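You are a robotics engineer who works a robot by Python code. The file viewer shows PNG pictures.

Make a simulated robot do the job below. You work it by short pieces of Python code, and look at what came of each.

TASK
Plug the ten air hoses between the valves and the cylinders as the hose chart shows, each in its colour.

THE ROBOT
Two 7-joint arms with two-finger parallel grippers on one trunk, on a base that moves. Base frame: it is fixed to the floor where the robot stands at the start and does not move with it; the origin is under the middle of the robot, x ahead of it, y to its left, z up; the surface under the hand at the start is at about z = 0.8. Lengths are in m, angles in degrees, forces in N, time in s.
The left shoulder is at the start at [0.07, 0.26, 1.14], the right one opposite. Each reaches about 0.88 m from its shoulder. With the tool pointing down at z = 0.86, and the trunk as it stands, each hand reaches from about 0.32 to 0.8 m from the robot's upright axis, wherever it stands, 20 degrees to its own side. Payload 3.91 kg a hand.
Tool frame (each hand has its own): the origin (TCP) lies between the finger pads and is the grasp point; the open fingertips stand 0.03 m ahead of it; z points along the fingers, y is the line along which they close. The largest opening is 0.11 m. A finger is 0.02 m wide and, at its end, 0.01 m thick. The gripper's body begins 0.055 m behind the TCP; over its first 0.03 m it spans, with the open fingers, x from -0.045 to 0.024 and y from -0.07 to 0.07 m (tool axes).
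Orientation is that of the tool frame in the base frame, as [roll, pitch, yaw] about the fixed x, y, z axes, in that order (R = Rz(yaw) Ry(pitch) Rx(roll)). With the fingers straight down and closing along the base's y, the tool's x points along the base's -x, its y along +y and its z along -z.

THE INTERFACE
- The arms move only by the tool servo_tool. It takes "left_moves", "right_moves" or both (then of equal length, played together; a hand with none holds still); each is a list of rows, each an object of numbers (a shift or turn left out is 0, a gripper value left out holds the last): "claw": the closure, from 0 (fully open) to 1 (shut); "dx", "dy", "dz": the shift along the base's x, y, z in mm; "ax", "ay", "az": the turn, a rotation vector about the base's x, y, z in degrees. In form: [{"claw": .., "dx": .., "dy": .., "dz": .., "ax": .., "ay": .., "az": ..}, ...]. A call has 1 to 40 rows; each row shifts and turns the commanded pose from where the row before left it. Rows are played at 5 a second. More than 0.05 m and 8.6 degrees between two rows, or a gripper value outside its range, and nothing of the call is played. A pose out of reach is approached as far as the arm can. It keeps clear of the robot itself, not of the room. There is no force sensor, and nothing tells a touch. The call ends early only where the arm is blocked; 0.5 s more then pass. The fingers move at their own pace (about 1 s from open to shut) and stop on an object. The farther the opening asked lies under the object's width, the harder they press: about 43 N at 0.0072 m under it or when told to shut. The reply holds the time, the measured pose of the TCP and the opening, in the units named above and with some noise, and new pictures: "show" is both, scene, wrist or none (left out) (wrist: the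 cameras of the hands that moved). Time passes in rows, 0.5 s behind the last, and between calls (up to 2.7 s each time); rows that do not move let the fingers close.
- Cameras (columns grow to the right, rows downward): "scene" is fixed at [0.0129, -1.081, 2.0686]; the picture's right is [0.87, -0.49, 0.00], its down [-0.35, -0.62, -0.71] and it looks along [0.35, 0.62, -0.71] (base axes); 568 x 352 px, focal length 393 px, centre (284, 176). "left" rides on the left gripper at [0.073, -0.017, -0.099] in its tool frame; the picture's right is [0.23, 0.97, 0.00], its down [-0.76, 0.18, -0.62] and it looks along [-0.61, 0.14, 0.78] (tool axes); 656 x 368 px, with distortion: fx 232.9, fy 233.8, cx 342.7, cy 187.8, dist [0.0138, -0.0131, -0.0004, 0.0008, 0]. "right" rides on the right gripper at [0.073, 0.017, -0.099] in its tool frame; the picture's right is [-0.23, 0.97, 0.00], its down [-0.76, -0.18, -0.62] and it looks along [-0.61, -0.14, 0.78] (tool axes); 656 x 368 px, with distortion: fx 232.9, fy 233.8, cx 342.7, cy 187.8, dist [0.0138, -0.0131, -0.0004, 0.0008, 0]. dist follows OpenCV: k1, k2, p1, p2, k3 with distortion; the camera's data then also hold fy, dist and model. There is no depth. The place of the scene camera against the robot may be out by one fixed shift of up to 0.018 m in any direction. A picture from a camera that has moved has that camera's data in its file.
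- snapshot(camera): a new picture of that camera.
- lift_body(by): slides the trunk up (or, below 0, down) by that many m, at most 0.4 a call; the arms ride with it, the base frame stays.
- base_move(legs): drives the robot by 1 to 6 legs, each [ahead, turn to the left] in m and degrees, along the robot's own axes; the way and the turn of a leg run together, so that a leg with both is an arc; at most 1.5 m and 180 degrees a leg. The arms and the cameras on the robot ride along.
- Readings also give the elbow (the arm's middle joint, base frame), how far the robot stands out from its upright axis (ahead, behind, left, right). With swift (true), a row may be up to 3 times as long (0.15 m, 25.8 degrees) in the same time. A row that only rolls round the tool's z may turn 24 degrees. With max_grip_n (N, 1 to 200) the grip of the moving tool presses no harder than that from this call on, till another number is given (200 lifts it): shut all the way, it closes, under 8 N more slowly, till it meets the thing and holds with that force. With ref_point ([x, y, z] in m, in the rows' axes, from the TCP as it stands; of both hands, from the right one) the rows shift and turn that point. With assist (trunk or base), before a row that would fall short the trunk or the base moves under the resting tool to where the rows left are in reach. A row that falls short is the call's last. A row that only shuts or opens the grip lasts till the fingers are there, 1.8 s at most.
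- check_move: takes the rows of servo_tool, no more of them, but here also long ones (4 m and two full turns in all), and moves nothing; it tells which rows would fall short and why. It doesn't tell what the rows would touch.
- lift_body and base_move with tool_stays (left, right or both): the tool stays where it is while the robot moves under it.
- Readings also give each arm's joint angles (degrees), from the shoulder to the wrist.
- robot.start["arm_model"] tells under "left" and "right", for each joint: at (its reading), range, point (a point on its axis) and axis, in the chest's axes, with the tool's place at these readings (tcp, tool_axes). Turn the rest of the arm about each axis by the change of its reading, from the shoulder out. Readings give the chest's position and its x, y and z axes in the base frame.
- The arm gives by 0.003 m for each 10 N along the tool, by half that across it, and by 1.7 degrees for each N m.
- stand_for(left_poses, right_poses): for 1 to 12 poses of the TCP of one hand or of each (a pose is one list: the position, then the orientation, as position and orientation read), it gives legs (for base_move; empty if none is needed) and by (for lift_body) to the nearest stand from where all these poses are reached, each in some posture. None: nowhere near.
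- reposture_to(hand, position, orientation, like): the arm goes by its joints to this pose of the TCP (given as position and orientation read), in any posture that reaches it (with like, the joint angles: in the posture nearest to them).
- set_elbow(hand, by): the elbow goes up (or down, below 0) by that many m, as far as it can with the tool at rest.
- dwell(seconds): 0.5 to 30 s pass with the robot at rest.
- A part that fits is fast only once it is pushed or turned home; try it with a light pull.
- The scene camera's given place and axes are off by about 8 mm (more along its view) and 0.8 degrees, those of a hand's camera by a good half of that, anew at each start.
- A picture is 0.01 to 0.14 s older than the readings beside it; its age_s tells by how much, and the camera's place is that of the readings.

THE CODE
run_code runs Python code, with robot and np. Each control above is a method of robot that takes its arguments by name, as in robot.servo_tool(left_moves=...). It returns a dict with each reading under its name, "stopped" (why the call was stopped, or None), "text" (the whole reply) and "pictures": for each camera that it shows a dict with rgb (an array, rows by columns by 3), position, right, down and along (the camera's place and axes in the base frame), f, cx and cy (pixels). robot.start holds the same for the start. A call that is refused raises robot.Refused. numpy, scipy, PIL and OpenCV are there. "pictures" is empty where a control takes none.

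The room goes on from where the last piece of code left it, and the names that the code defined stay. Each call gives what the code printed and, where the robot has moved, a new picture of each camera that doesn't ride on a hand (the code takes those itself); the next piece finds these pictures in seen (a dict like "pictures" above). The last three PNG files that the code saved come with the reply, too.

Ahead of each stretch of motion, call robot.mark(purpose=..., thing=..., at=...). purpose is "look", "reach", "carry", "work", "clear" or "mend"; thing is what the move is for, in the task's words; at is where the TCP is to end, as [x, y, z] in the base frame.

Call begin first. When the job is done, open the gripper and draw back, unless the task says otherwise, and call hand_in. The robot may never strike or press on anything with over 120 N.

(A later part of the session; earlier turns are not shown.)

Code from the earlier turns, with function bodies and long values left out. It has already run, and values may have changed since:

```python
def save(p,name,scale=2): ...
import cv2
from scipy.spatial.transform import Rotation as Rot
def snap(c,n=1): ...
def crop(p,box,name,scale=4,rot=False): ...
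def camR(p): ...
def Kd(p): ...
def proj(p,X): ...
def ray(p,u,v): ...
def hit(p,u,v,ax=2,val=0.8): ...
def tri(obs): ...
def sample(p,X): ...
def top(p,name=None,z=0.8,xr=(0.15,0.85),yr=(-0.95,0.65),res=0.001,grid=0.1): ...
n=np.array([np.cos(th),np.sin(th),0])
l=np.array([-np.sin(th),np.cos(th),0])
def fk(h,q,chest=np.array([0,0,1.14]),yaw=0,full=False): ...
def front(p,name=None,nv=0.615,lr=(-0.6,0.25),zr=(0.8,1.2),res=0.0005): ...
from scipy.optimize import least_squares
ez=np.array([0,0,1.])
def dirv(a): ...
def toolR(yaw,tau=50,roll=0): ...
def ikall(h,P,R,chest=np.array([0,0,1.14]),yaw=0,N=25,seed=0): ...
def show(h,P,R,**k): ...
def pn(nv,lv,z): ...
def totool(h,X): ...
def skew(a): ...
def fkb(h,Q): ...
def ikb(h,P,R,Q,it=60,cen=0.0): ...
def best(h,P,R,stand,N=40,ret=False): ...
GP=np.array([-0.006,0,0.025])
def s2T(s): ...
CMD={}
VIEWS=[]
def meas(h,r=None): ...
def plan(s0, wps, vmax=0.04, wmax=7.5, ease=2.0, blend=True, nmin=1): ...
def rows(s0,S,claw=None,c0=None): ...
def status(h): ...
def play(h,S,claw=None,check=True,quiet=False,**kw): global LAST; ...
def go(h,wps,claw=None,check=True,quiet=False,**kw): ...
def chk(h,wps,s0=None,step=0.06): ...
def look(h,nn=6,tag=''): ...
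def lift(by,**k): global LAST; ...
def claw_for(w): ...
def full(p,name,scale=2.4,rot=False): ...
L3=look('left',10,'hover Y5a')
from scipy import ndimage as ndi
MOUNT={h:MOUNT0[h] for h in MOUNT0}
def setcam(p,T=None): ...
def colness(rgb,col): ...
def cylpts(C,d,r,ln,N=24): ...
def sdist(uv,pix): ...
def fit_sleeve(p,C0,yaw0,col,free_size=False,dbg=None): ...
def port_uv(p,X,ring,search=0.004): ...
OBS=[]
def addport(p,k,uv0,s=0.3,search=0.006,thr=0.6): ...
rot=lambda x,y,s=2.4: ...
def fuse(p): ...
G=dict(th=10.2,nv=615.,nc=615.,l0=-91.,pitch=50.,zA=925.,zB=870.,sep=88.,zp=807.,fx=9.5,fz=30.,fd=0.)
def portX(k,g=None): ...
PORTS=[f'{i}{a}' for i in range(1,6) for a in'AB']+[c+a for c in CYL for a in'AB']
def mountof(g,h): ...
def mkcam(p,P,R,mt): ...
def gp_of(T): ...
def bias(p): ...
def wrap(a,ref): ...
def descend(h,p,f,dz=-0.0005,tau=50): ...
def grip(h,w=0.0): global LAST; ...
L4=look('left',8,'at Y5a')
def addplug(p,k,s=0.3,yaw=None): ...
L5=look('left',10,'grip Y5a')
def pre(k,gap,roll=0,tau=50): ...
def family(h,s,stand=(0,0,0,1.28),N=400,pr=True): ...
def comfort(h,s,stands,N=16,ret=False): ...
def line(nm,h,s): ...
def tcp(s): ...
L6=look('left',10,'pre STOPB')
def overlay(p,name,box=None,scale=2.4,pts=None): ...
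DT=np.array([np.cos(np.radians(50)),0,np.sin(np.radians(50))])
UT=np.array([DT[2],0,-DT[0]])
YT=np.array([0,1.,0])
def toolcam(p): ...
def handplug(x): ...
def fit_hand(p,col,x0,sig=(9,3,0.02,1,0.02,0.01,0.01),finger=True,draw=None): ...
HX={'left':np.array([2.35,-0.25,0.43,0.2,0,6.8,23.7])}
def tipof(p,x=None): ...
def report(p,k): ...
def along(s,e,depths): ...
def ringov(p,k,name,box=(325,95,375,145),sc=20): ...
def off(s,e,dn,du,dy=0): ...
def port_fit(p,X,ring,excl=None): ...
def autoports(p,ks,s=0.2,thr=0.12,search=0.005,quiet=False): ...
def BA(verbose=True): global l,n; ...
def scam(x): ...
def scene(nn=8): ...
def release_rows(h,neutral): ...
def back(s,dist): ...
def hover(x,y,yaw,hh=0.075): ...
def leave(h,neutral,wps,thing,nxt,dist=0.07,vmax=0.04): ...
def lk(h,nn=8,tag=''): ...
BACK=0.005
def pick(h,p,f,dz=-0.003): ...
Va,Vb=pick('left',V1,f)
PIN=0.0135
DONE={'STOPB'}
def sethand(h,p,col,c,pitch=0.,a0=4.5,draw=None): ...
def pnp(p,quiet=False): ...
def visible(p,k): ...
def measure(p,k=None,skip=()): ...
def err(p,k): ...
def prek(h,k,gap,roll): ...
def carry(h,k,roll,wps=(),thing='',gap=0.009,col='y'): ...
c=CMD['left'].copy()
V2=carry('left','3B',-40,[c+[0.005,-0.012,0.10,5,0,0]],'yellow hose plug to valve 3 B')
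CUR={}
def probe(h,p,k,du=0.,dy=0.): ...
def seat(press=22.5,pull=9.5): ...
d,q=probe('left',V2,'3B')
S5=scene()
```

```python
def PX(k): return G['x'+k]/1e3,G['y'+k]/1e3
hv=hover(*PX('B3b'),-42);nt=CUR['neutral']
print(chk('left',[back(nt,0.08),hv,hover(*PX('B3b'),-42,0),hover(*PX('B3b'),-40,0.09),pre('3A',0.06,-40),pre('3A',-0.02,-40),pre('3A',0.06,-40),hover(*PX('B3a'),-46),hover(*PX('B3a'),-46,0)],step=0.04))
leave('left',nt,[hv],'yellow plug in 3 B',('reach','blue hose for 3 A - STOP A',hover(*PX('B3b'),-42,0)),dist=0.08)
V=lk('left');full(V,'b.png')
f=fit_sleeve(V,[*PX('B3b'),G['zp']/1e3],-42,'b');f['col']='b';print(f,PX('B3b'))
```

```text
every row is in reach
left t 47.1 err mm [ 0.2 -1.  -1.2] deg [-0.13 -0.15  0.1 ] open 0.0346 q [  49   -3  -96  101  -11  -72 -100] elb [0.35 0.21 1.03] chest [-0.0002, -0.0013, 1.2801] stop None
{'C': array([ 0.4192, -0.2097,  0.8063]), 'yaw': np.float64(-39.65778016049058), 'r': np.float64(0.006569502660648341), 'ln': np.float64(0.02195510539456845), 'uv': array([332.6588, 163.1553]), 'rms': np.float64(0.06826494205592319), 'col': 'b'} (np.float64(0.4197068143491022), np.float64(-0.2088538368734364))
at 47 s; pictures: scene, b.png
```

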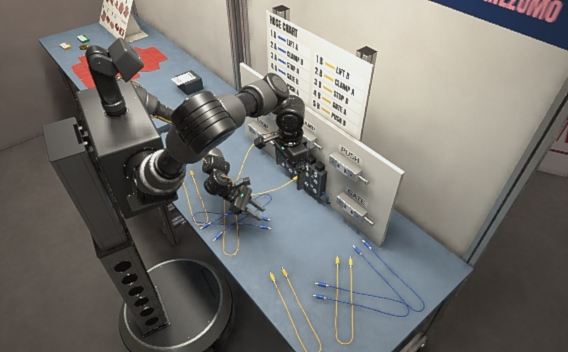

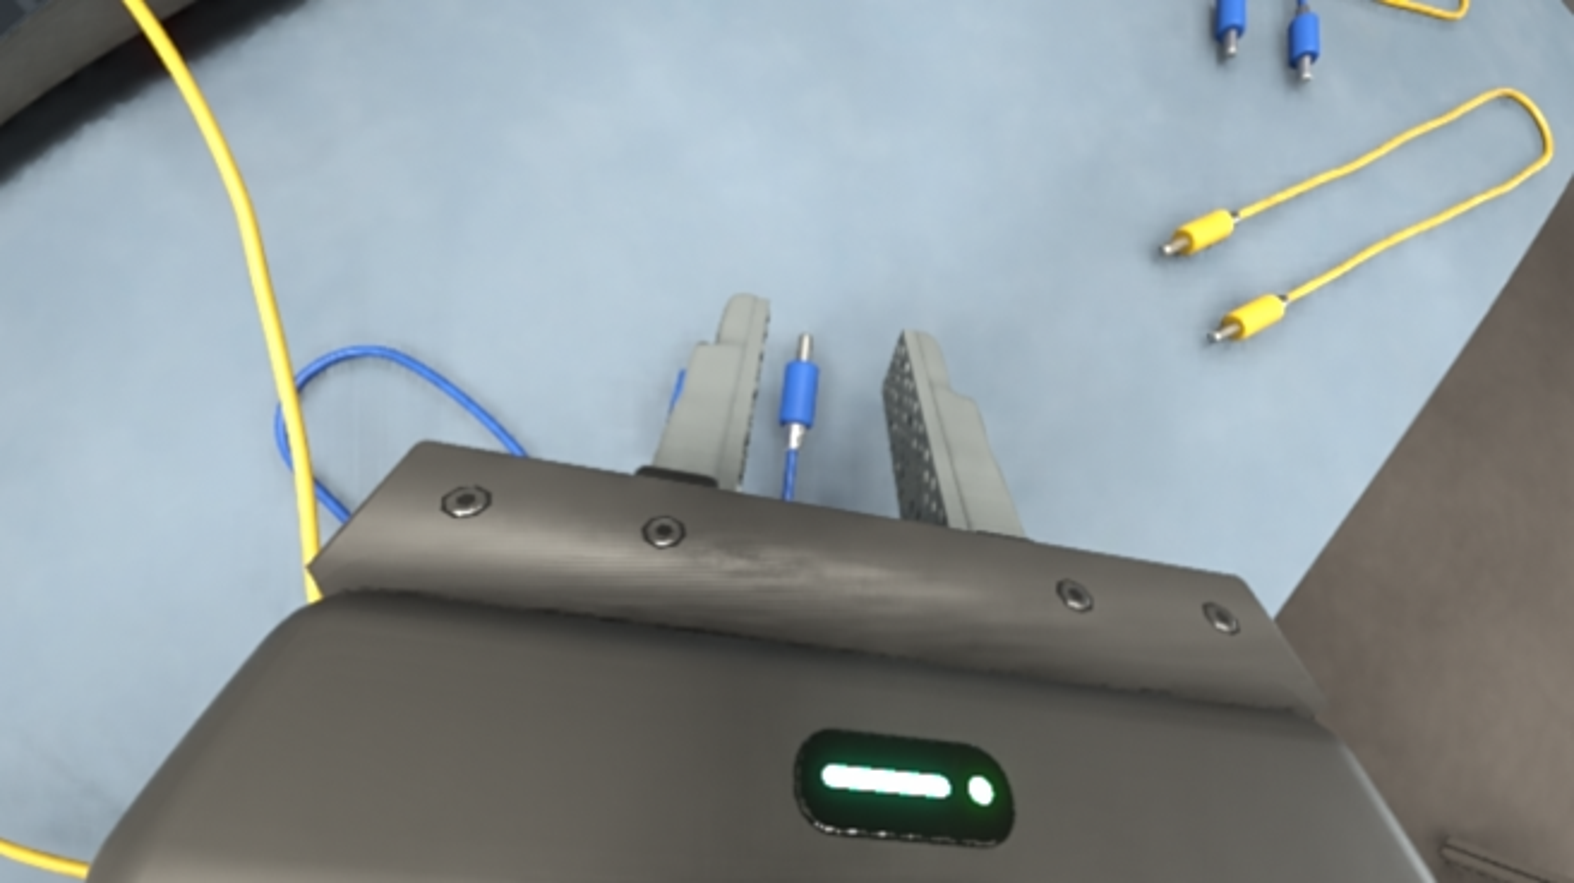

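```python
CH={'left':-0.3,'right':-0.3}
Va,Vb=pick('left',V,f,dz=-0.0015)
crop(Va,(300,90,390,195),'b.png',10)
```

```text
left t 48.7 err mm [ 1.8 -0.6 -0.3] deg [-0.08 -0.19  0.03] open 0.0344 q [  51   -7 -111   88    2  -64  -96] elb [0.35 0.19 1.04] chest [-0.0004, -0.0007, 1.2802] stop None
left t 49.6 err mm [ 1.5 -0.9  0.1] deg [-0.01 -0.12  0.33] open 0.0124 q [  51   -7 -111   88    2  -64  -96] elb [0.35 0.19 1.04] chest [-0.0004, -0.0006, 1.2801] stop None
from readings [3.54 0.97 0.85]
open (array([ 3.401 ,  0.4061, -0.3   , -0.1665, -0.0004,  6.6785, 23.5807]), np.float64(0.07730223113925057))
shut (array([ 3.7036, -0.0904, -0.3   , -0.6476, -0.0001,  7.1474, 23.0007]), np.float64(0.07170490387777895))
at 50 s; pictures: scene, a.png, b.png
```

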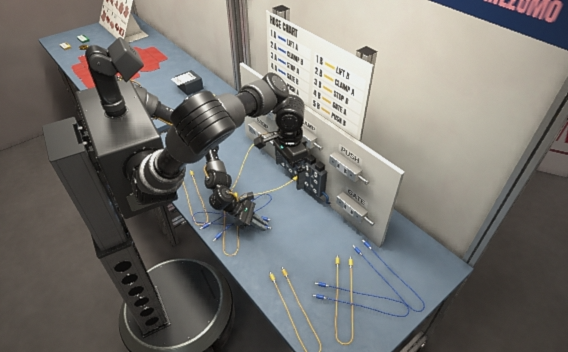

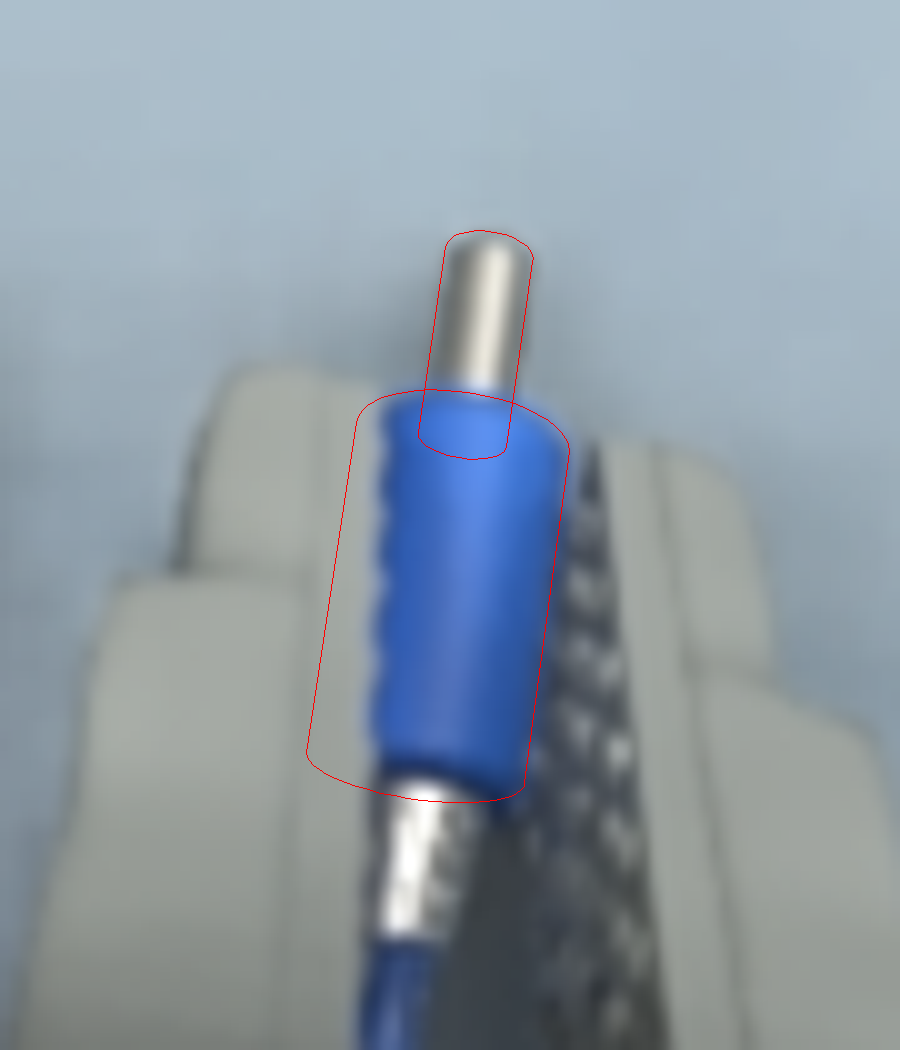

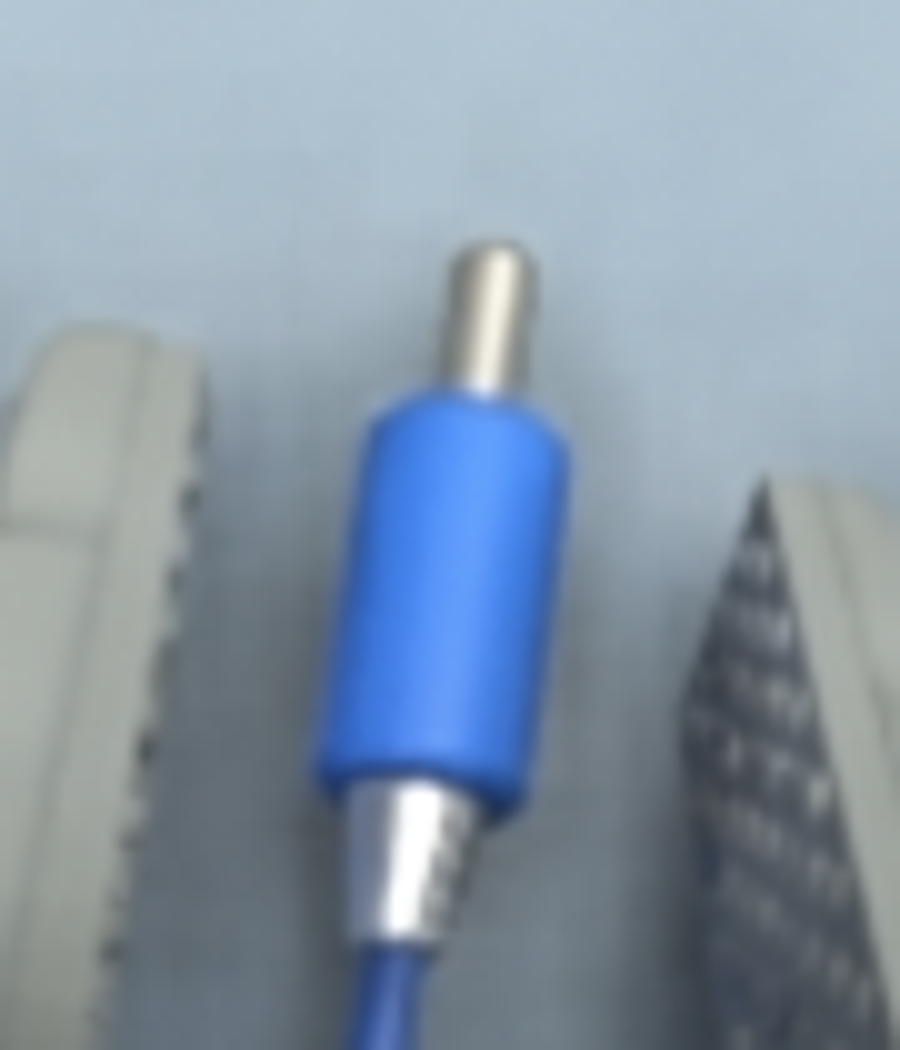

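```python
def marks(p,col,x,plot=None):
    # image rows of the pin's tip and of the ferrule's end, along the plug's top line
    c=toolcam(p);C,d=handplug(x);t=np.arange(-32,34,0.1);out={}
    pts=lambda dy:proj(c,C+t[:,None]*d/1e3+UT*0.0025+YT*dy/1e3)
    def prof(dys):
        a=[]
        for dy in dys:
            uv=pts(dy).astype(np.float32);a.append(cv2.remap(p['rgb'].astype(np.float32),uv[None,:,0],uv[None,:,1],cv2.INTER_CUBIC)[0])
        return np.array(a)
    A=prof([-0.6,0,0.6]).mean(0);cn=colness(A,col)
    k=(t>-27)&(t<-17);g=-np.gradient(ndi.gaussian_filter1d(cn,3));tF=t[k][np.argmax(g[k])]
    B=prof(np.linspace(-1.6,1.6,9));bg=B[:,(t>29)&(t<31.5)].mean(1,keepdims=True);dv=np.sqrt(((B-bg)**2).sum(2).mean(0))
    ref=np.median(dv[(t>19)&(t<22.5)]);k=np.where((t>21)&(t<30)&(dv>ref*0.45))[0];tT=t[k[-1]]
    g=-np.gradient(ndi.gaussian_filter1d(cn,3));k=(t>11)&(t<18);tS=t[k][np.argmax(g[k])]
    f=lambda tt:proj(c,C+tt*d/1e3+UT*0.0025)
    return dict(tT=tT,tF=tF,tS=tS,uT=f(tT),uF=f(tF))
Y5b_a,Y5b_b=VIEWS[19],VIEWS[20]
for nm,p,col,x in(('L4',L4,'y',[3.1,-0.6,-1.4,0,0]),('L5',L5,'y',[3.1,-0.1,-1.4,0,0]),('L6',L6,'y',[3.1,0,-1.4,0,0]),('Y5b open',Y5b_a,'y',[4.3,0.6,-0.2,0,-0.5]),('Y5b shut',Y5b_b,'y',[5.3,0,-0.2,0,-0.5]),('pre3B',V2,'y',[5.3,0.1,-0.2,0,-0.5]),('B3b open',Va,'b',[3.4,0.4,-0.3,0,0]),('B3b shut',Vb,'b',[3.6,0,-0.3,0,0])):
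    m=marks(p,col,x);print(nm,p['tag'],round(m['tT'],2),round(m['tS'],2),round(m['tF'],2),'len',round(m['tT']-m['tF'],2),round(m['tS']-m['tF'],2))
```

```text
L4 at Y5a 25.8 13.8 -23.8 len 49.6 37.6
L5 grip Y5a 25.8 13.6 -24.1 len 49.9 37.7
L6 pre STOPB 24.9 13.5 -24.3 len 49.2 37.8
Y5b open down 25.5 14.2 -23.9 len 49.4 38.1
Y5b shut grip 25.6 14.2 -23.7 len 49.3 37.9
pre3B pre 3B 29.6 14.1 -23.9 len 53.5 38.0
B3b open down 25.1 13.9 -23.4 len 48.5 37.3
B3b shut grip 25.2 13.8 -23.3 len 48.5 37.1
at 50 s; pictures: none, as the robot has not moved
```

```python
def tilt(ps,col,c0,a0):
    res=[]
    for p in ps:
        x=np.array([a0,0,c0,0,0.])
        for it in range(3):
            m=marks(p,col,x);r=((m['tT']-m['tF'])/49.5*0.5+(m['tS']-m['tF'])/37.85*0.5)
            x[0]+=((m['tT']-25.65)+(m['tS']-13.9)+2*(m['tF']+23.9))/4;x[4]+=(r-1)/0.0052;x[2]=c0+abs(np.radians(x[4]))*12
        res.append(x.copy())
    res=np.array(res);print('tilt',res[:,4].round(2),'a',res[:,0].round(2));return res.mean(0)
def prek(h,k,gap,roll):
    s=np.array([0,0,0,G['th'],50-HX[h][4],roll],float);R=s2T(s)[1];C,d=handplug(HX[h]);s[:3]=portX(k)-n*gap-R@(C+d*(0.012+PIN)-GP);return s
tilt([Y5b_a,Y5b_b],'y',-0.2,5)
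x=tilt([Va,Vb],'b',-0.2,3.5)
sethand('left',Vb,'b',x[2],x[4],x[0])
c=CMD['left'].copy()
V2=carry('left','3A',-40,[c+[0.03,-0.01,0.09,5,0,0]],'blue hose plug to valve 3 A',col='b')
S5=scene();crop(S5,(170,110,330,270),'c.png',7)
```

```text
tilt [ 0.16 -0.84] a [4.26 5.39]
tilt [-3.73 -3.52] a [3.36 3.61]
hand [ 3.17 -0.04  0.56  0.05 -3.62  6.95 23.48] 0.072
left t 53.8 err mm [ 0.5 -1.9 -0.5] deg [ 0.07 -0.11  0.18] open 0.0124 q [ 57   5 -98  89  24 -70 -67] elb [0.39 0.26 1.07] chest [-0.0001, -0.0011, 1.2795] stop None
28 ['1B[0.4 0. ]q0.08r3.71', '2A[0.4 0.1]q0.05r3.69', '2B[0.3 0.1]q0.07r3.62', '3A[0.3 0. ]q0.08r3.58', '4A[0.3 0.1]q0.06r3.51', '5A[0.2 0.2]q0.05r3.44', 'PUSHA[1.3 0.7]q0.04r3.34']
pnp e [ 0.19  0.02 -0.18  0.06  0.13  0.05] rms 0.58 sd_u 0.09
hand [ 3.08  0.15  0.56 -0.04 -3.62  6.95 23.71] 0.073
3A port-tip n 8.20 u 1.23 y -0.08 | axis l 0.26 z -0.02
at 54 s; pictures: scene, a.png, b.png, c.png
```

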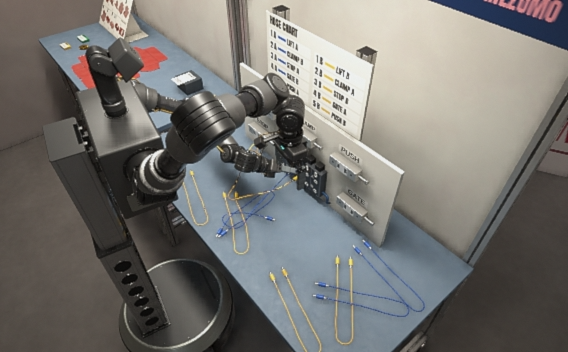

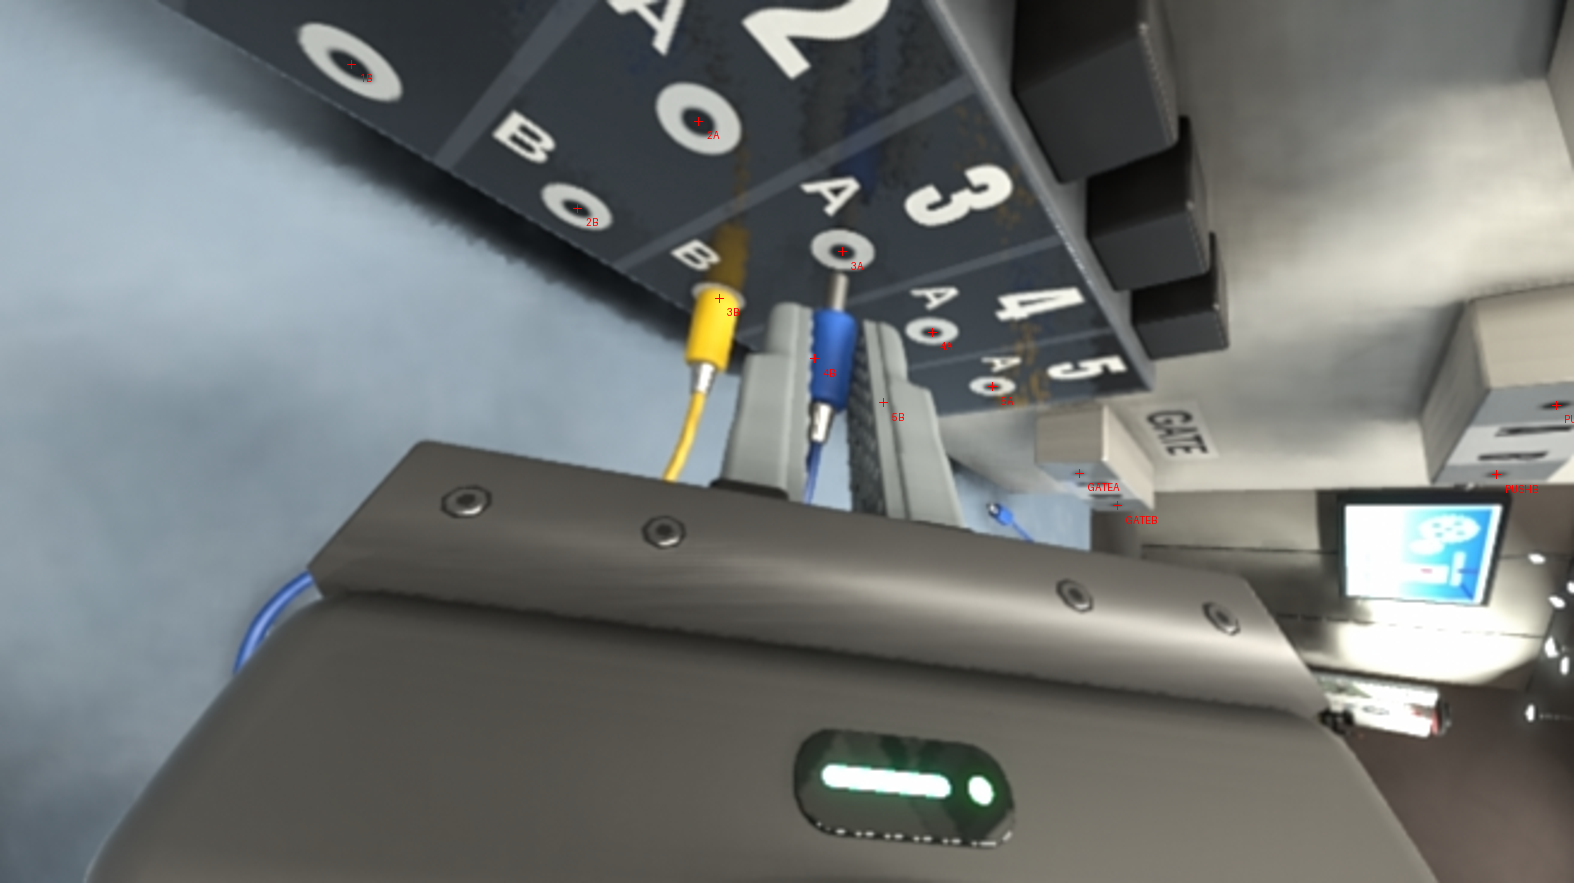

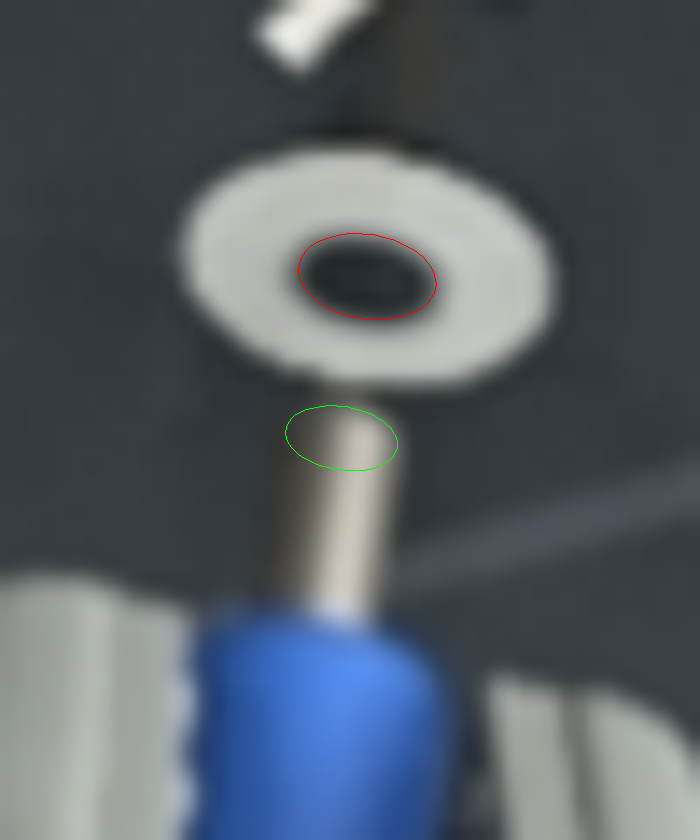

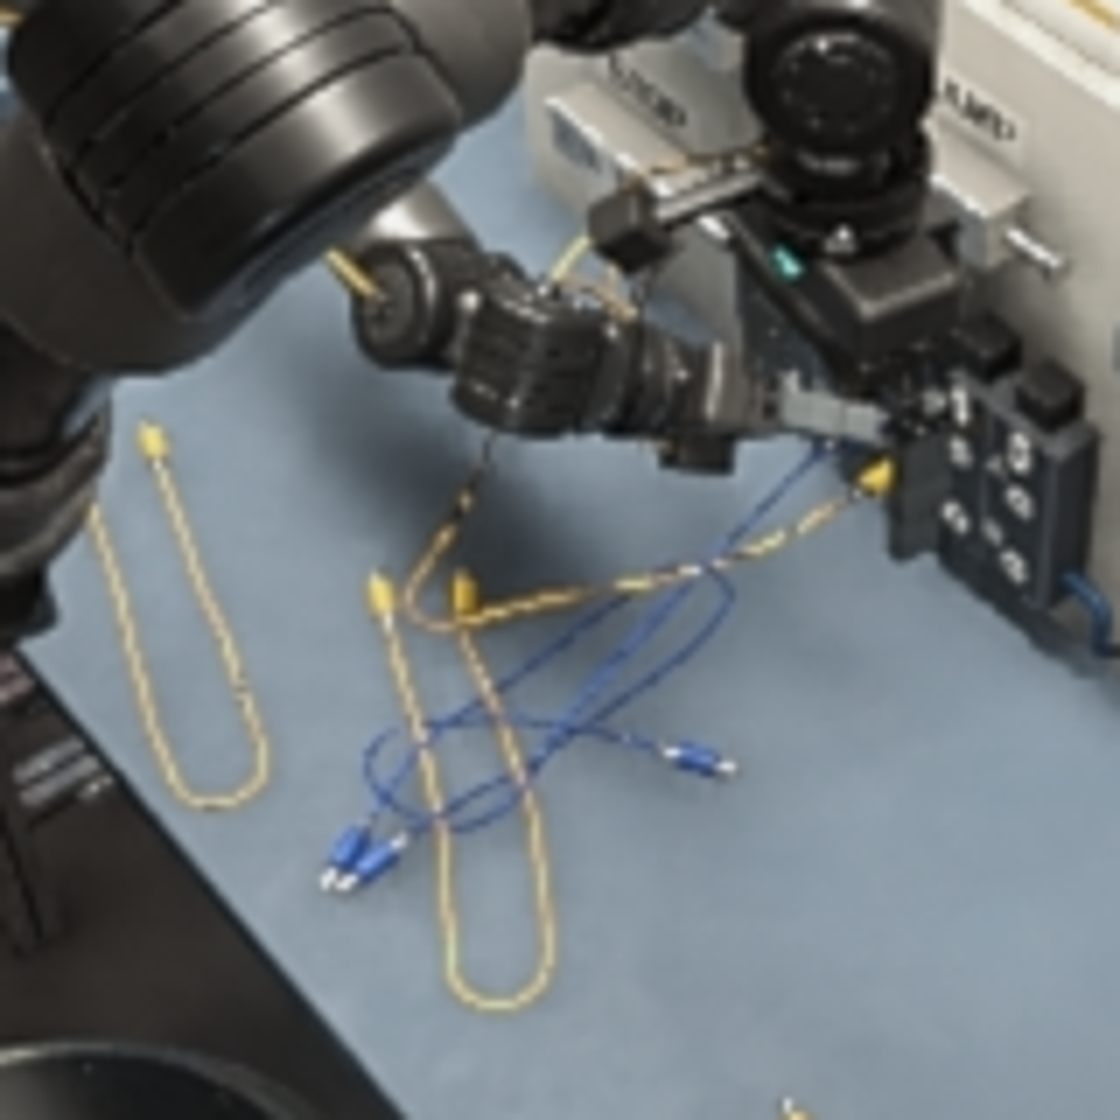

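```python
OBS[:]=[o for o in OBS if not(o[0]==V2['id'] and o[1]=='PUSHA')];pnp(V2)
d,q=probe('left',V2,'3A');print(d)
if d>2.5: seat()
```

```text
pnp e [ 0.05  0.11 -0.19  0.01  0.01  0.03] rms 0.2 sd_u 0.1
3A port-tip n 8.30 u 1.12 y -0.07 | axis l 0.24 z 0.09
left t 55.5 err mm [-0.5 -1.6 -0.5] deg [0.11 0.26 0.03] open 0.0124 q [ 56   5 -95  88  21 -68 -67] elb [0.38 0.26 1.06] chest [-0.0003, -0.0012, 1.2795] stop None
29 ['1B[0.3 0.2]q0.09r3.69', '2A[-0.2  0.1]q0.06r3.67', '2B[-0.   0.1]q0.08r3.59', '5A[-0.3  0.1]q0.06r3.48', 'PUSHA[0.2 0.4]q0.04r3.37']
pnp e [ 0.04 -0.02  0.19  0.04  0.06  0.06] rms 0.62 sd_u 0.11
3A port-tip n -2.81 u -0.56 y 0.02 | axis l 0.16 z -0.27
2.8140072662687388
30 ['1B[3.2 2.5]q0.10r3.69', '2A[1.4 2.4]q0.07r3.66', '2B[1.5 1.5]q0.10r3.57', '5A[-0.2  0.9]q0.08r3.54']
pnp e [ 0.    1.38  0.68 -0.02  0.02  0.05] rms 0.25 sd_u 0.16
3A port-tip n -12.84 u -0.51 y 0.01 | axis l -0.18 z -0.35
left t 58.4 err mm [ 4.7 -1.3 -1.3] deg [ 0.05 -0.29  0.06] open 0.0124 q [ 56   5 -94  86  20 -67 -67] elb [0.38 0.26 1.07] chest [0.0009, -0.0009, 1.279] stop None
31 ['1B[3.  1.2]q0.10r3.68', '2A[1.2 1.2]q0.06r3.65', '2B[1.4 0.6]q0.10r3.57', '5A[-0.1  0.6]q0.07r3.46']
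pnp e [-0.34  0.97  0.54  0.01  0.03  0.14] rms 0.4 sd_u 0.16
3A port-tip n -12.79 u -0.62 y 0.04 | axis l 0.33 z 0.22
depth pressed 12.84 pulled 12.79 HOLDS
at 58 s; pictures: scene, b.png, c.png
```

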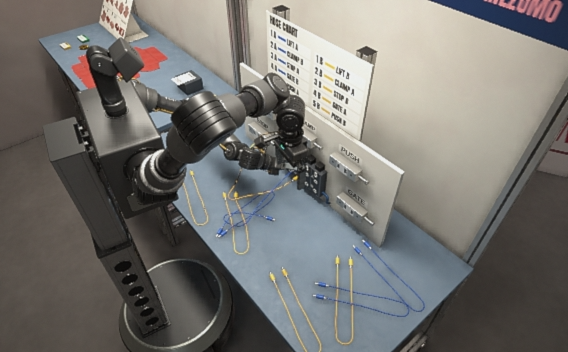

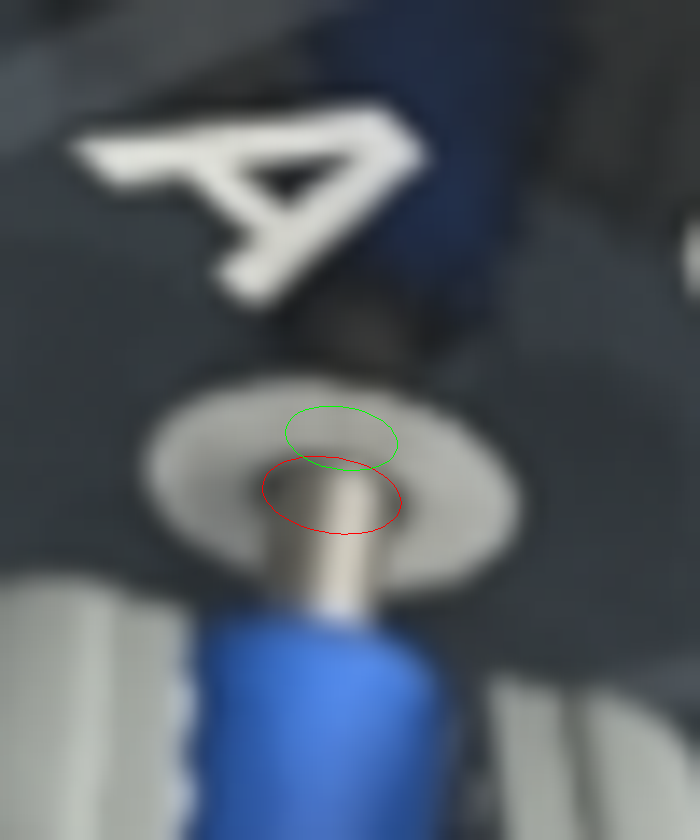

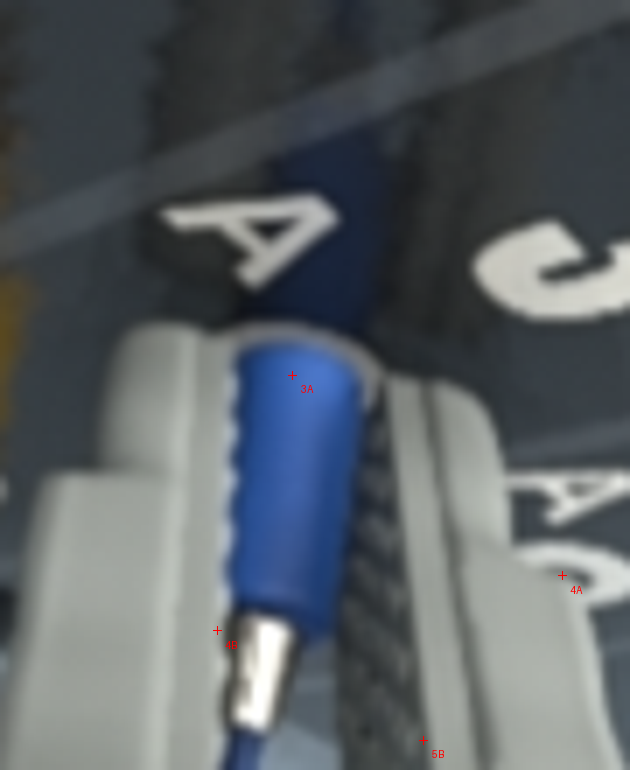

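```python
S5=scene();top(S5,'a.png',z=0.805,xr=(0.12,0.62),yr=(-0.4,0.3),res=0.0005,grid=0.05)
def sfit(S,x,y,yaw,col):
    cn=ndi.gaussian_filter(colness(S['rgb'],col),0.8);u=proj(S,[x,y,0.806]);V,U=np.mgrid[0:352,0:568];m=np.hypot(U-u[0],V-u[1])<4
    i=np.argmax(np.where(m,cn,-999));m=np.hypot(U-U.flat[i],V-V.flat[i])<3.6;w=np.clip(cn[m]-(cn.flat[i]+np.median(cn[m]))/2+8,0,None)
    return hit(S,(U[m]*w).sum()/w.sum(),(V[m]*w).sum()/w.sum(),2,0.806)
```

```text
at 58 s; pictures: a.png
```

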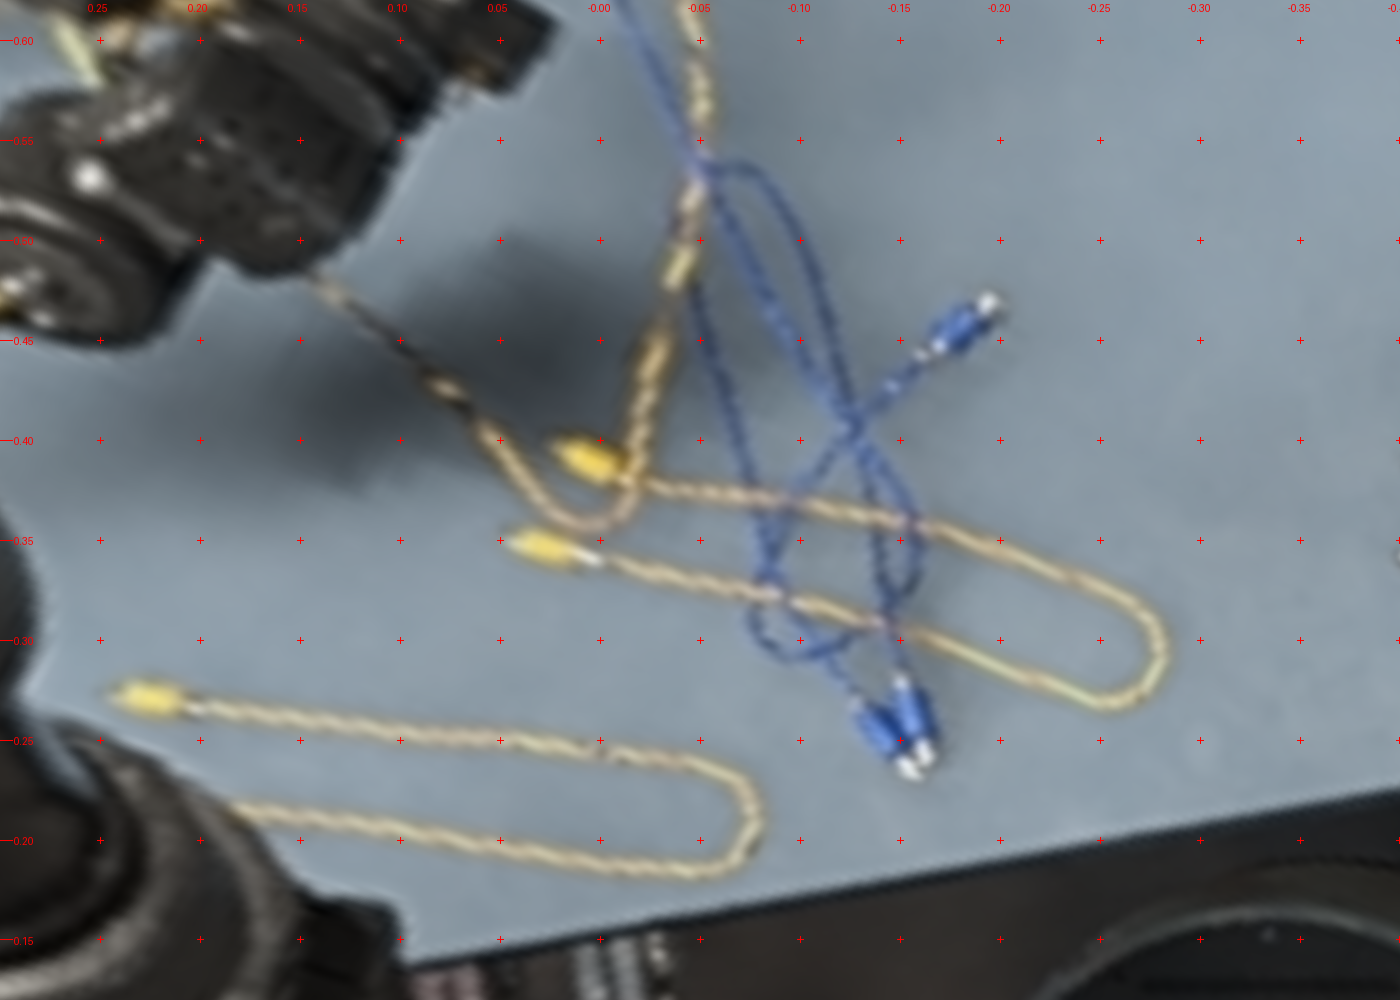

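```python
X=sfit(S5,0.456,-0.181,-48,'b');print(X)
hv=hover(X[0],X[1],-48);nt=CUR['neutral']
print(chk('left',[back(nt,0.07),hv,hover(X[0],X[1],-48,0),hover(X[0],X[1],-45,0.12),pre('STOPA',0.1,-40),pre('STOPA',-0.02,-40)],step=0.04))
leave('left',nt,[hv],'blue plug in 3 A',('reach','blue hose, second plug',hover(X[0],X[1],-48,0)),dist=0.07)
V=lk('left');full(V,'b.png')
f=fit_sleeve(V,[X[0],X[1],G['zp']/1e3],-48,'b');f['col']='b';print(f)
```

```text
[ 0.4555 -0.1795  0.806 ]
every row is in reach
left t 62.3 err mm [ 0.4 -2.2 -0.8] deg [ 0.05 -0.21 -0.27] open 0.0342 q [ 53   4 -93 102 -20 -60 -98] elb [0.37 0.25 1.05] chest [0.0009, 0.0004, 1.2805] stop None
{'C': array([ 0.4556, -0.1802,  0.8063]), 'yaw': np.float64(-48.24345905963307), 'r': np.float64(0.006554152610598072), 'ln': np.float64(0.022074200005578942), 'uv': array([331.8731, 163.4059]), 'rms': np.float64(0.06692795727187173), 'col': 'b'}
at 62 s; pictures: scene, b.png
```

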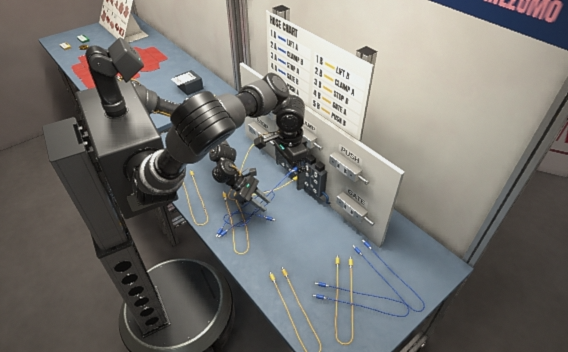

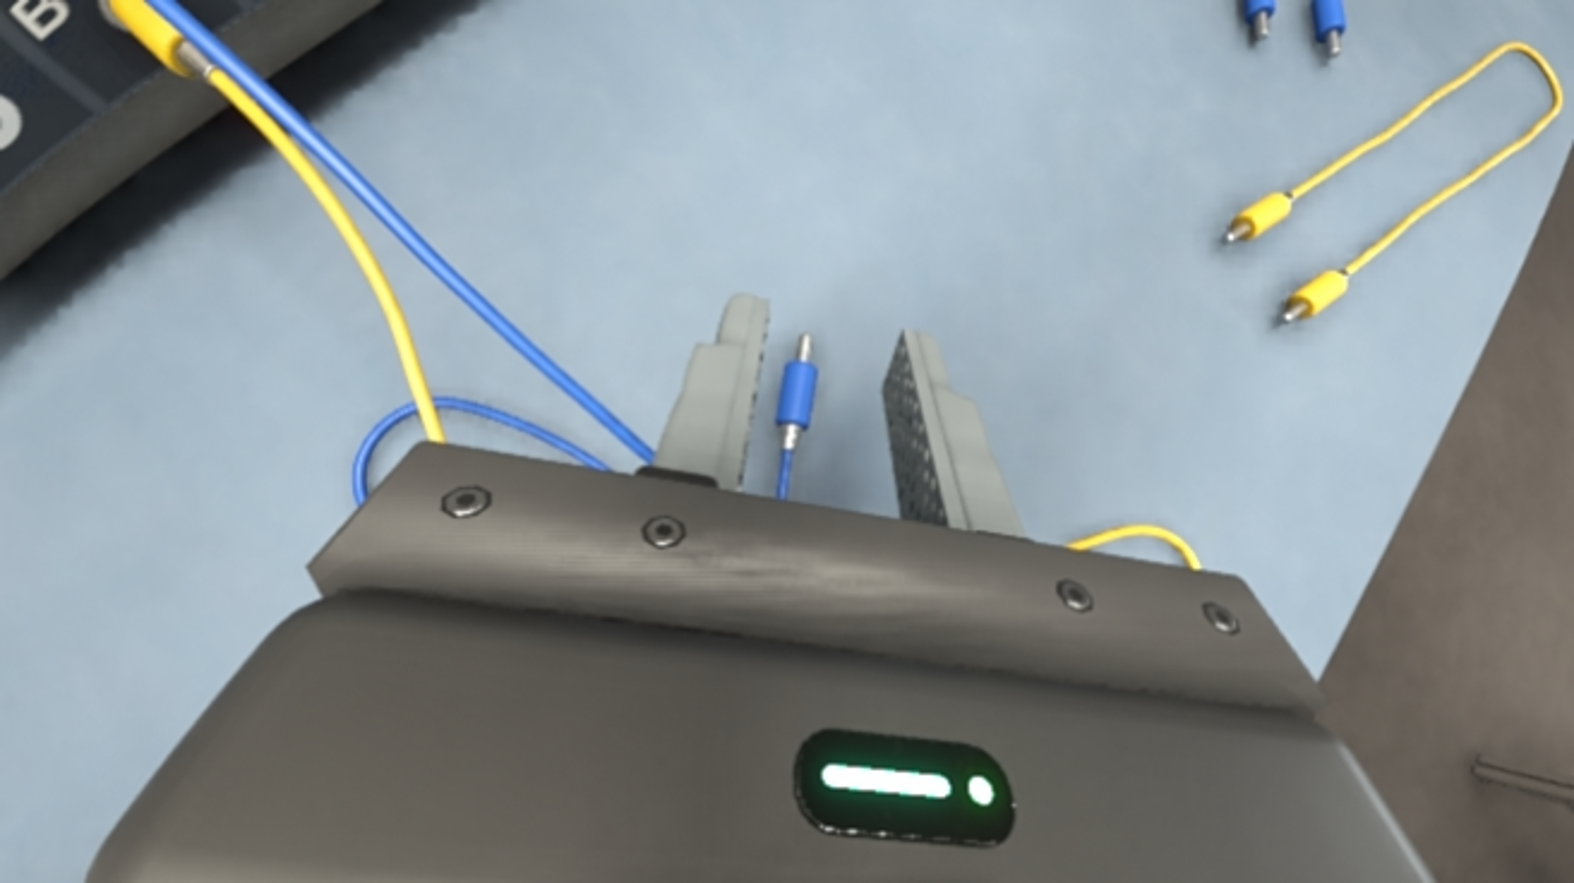

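```python
def pick(h,p,f,dz=-0.0015,c0=None):
    yaw=wrap(f['yaw'],CMD[h][3]);b=bias(p);b[2]=np.clip(b[2],-0.0015,0.0005);tg=f['C']-dirv(yaw)*BACK+ez*dz-b*0.6
    S=plan(CMD[h],[[*(tg+ez*0.028),yaw,50,0],[*(tg+ez*0.003),yaw,50,0]],vmax=0.022);S=np.r_[S,[[*tg,yaw,50,0]]]
    if not play(h,S): return None
    a=lk(h,8,'down');grip(h);b=lk(h,8,'grip')
    col=f['col'];P,R=b['Tf'];v=R.T@(f['C']-P)-GP;x0=np.array([v@DT,v@YT,v@UT])*1e3;print('from readings',x0.round(2))
    x=tilt([a,b],col,CH[h] if c0 is None else c0,x0[0]);sethand(h,b,col,x[2],x[4],x[0],draw='a.png')
    crop(a,(300,90,390,195),'b.png',8);return a,b
CH={'left':-0.4,'right':-0.4}
Va,Vb=pick('left',V,f)
full(Vb,'c.png',2)
```

```text
left t 64.0 err mm [ 1.5 -1.5  0.5] deg [-0.06 -0.23 -0.  ] open 0.0348 q [  52    2 -105   89   -3  -51 -104] elb [0.36 0.24 1.04] chest [0.0007, 0.0003, 1.2805] stop None
left t 64.7 err mm [-0.4 -1.6 -0.4] deg [-0.22 -0.2  -0.16] open 0.0126 q [  52    2 -105   90   -2  -51 -104] elb [0.36 0.24 1.04] chest [-0.0005, -0.0003, 1.2797] stop None
from readings [ 5.02 -0.72  0.7 ]
tilt [-2.11 -2.31] a [3.49 4.36]
hand [ 3.75  0.1   0.06 -0.18 -2.21  6.95 23.92] 0.072
at 65 s; pictures: scene, a.png, b.png, c.png
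```

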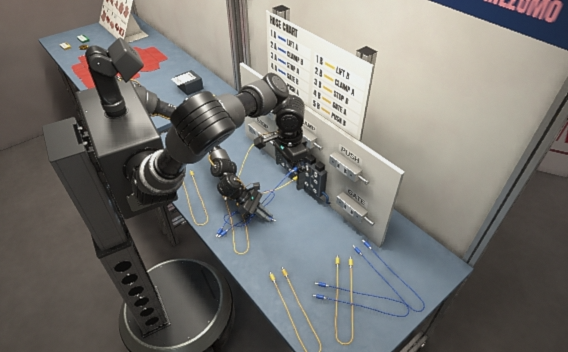

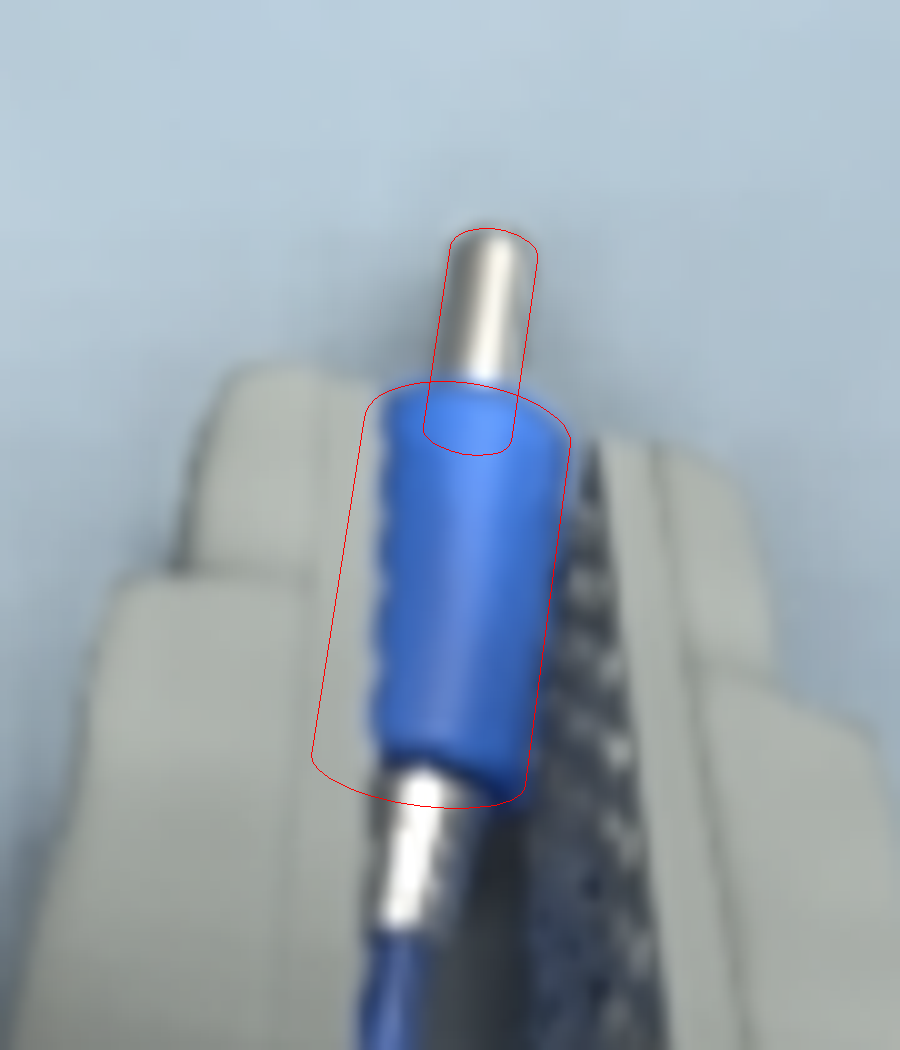

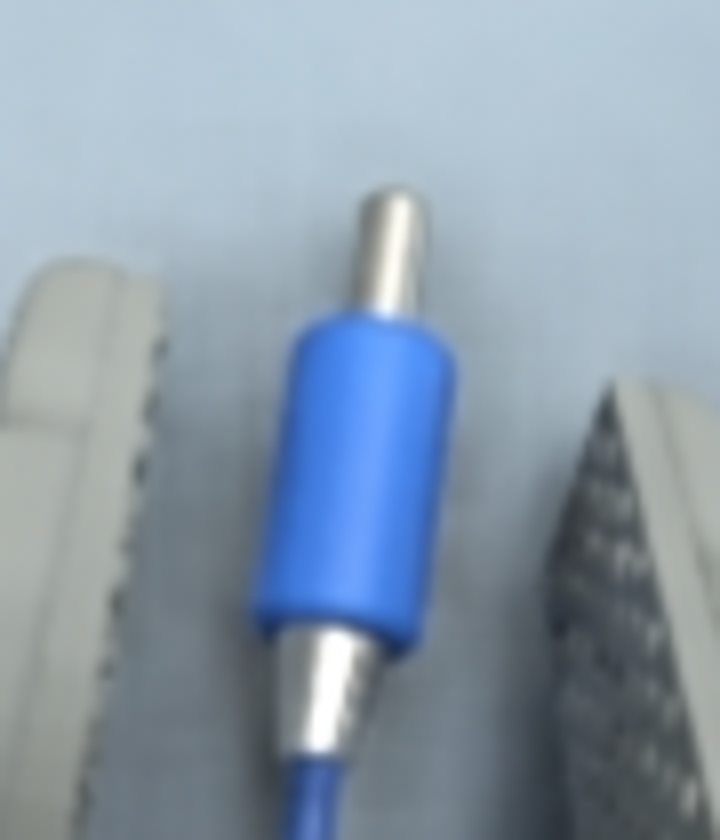

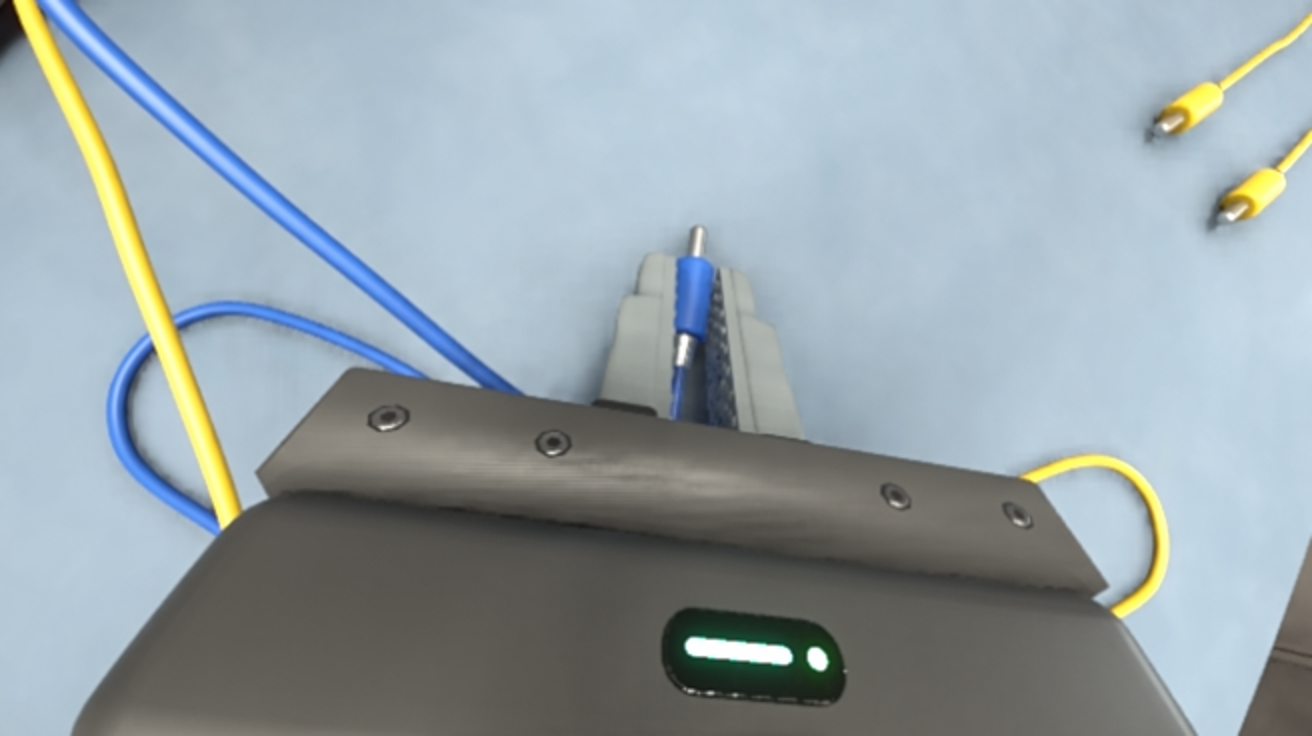

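```python
c=CMD['left'].copy()
V2=carry('left','STOPA',-40,[c+[0.0,0.0,0.15,5,0,0],[*pn(0.47,0.06,0.97),0,51,-28]],'blue hose plug to STOP A',col='b')
S5=scene();crop(S5,(170,110,330,270),'c.png',7)
```

```text
left t 70.4 err mm [ 1.6 -0.4  0.2] deg [-0.06  0.01  0.04] open 0.0126 q [ 39  56 -81 121  19 -47 -74] elb [0.22 0.56 1.1 ] chest [-0.0003, 0.0007, 1.2805] stop None
35 ['STOPA[-0.4 -0.6]q0.05r3.25']
pnp e [-0.2  -0.39  0.1  -0.   -0.   -0.01] rms 0.07 sd_u 0.54
hand [ 3.81  0.21  0.06 -0.16 -2.21  6.95 23.95] 0.069
STOPA port-tip n 8.19 u 0.26 y -0.83 | axis l 0.20 z -0.11
at 71 s; pictures: scene, a.png, b.png, c.png
```

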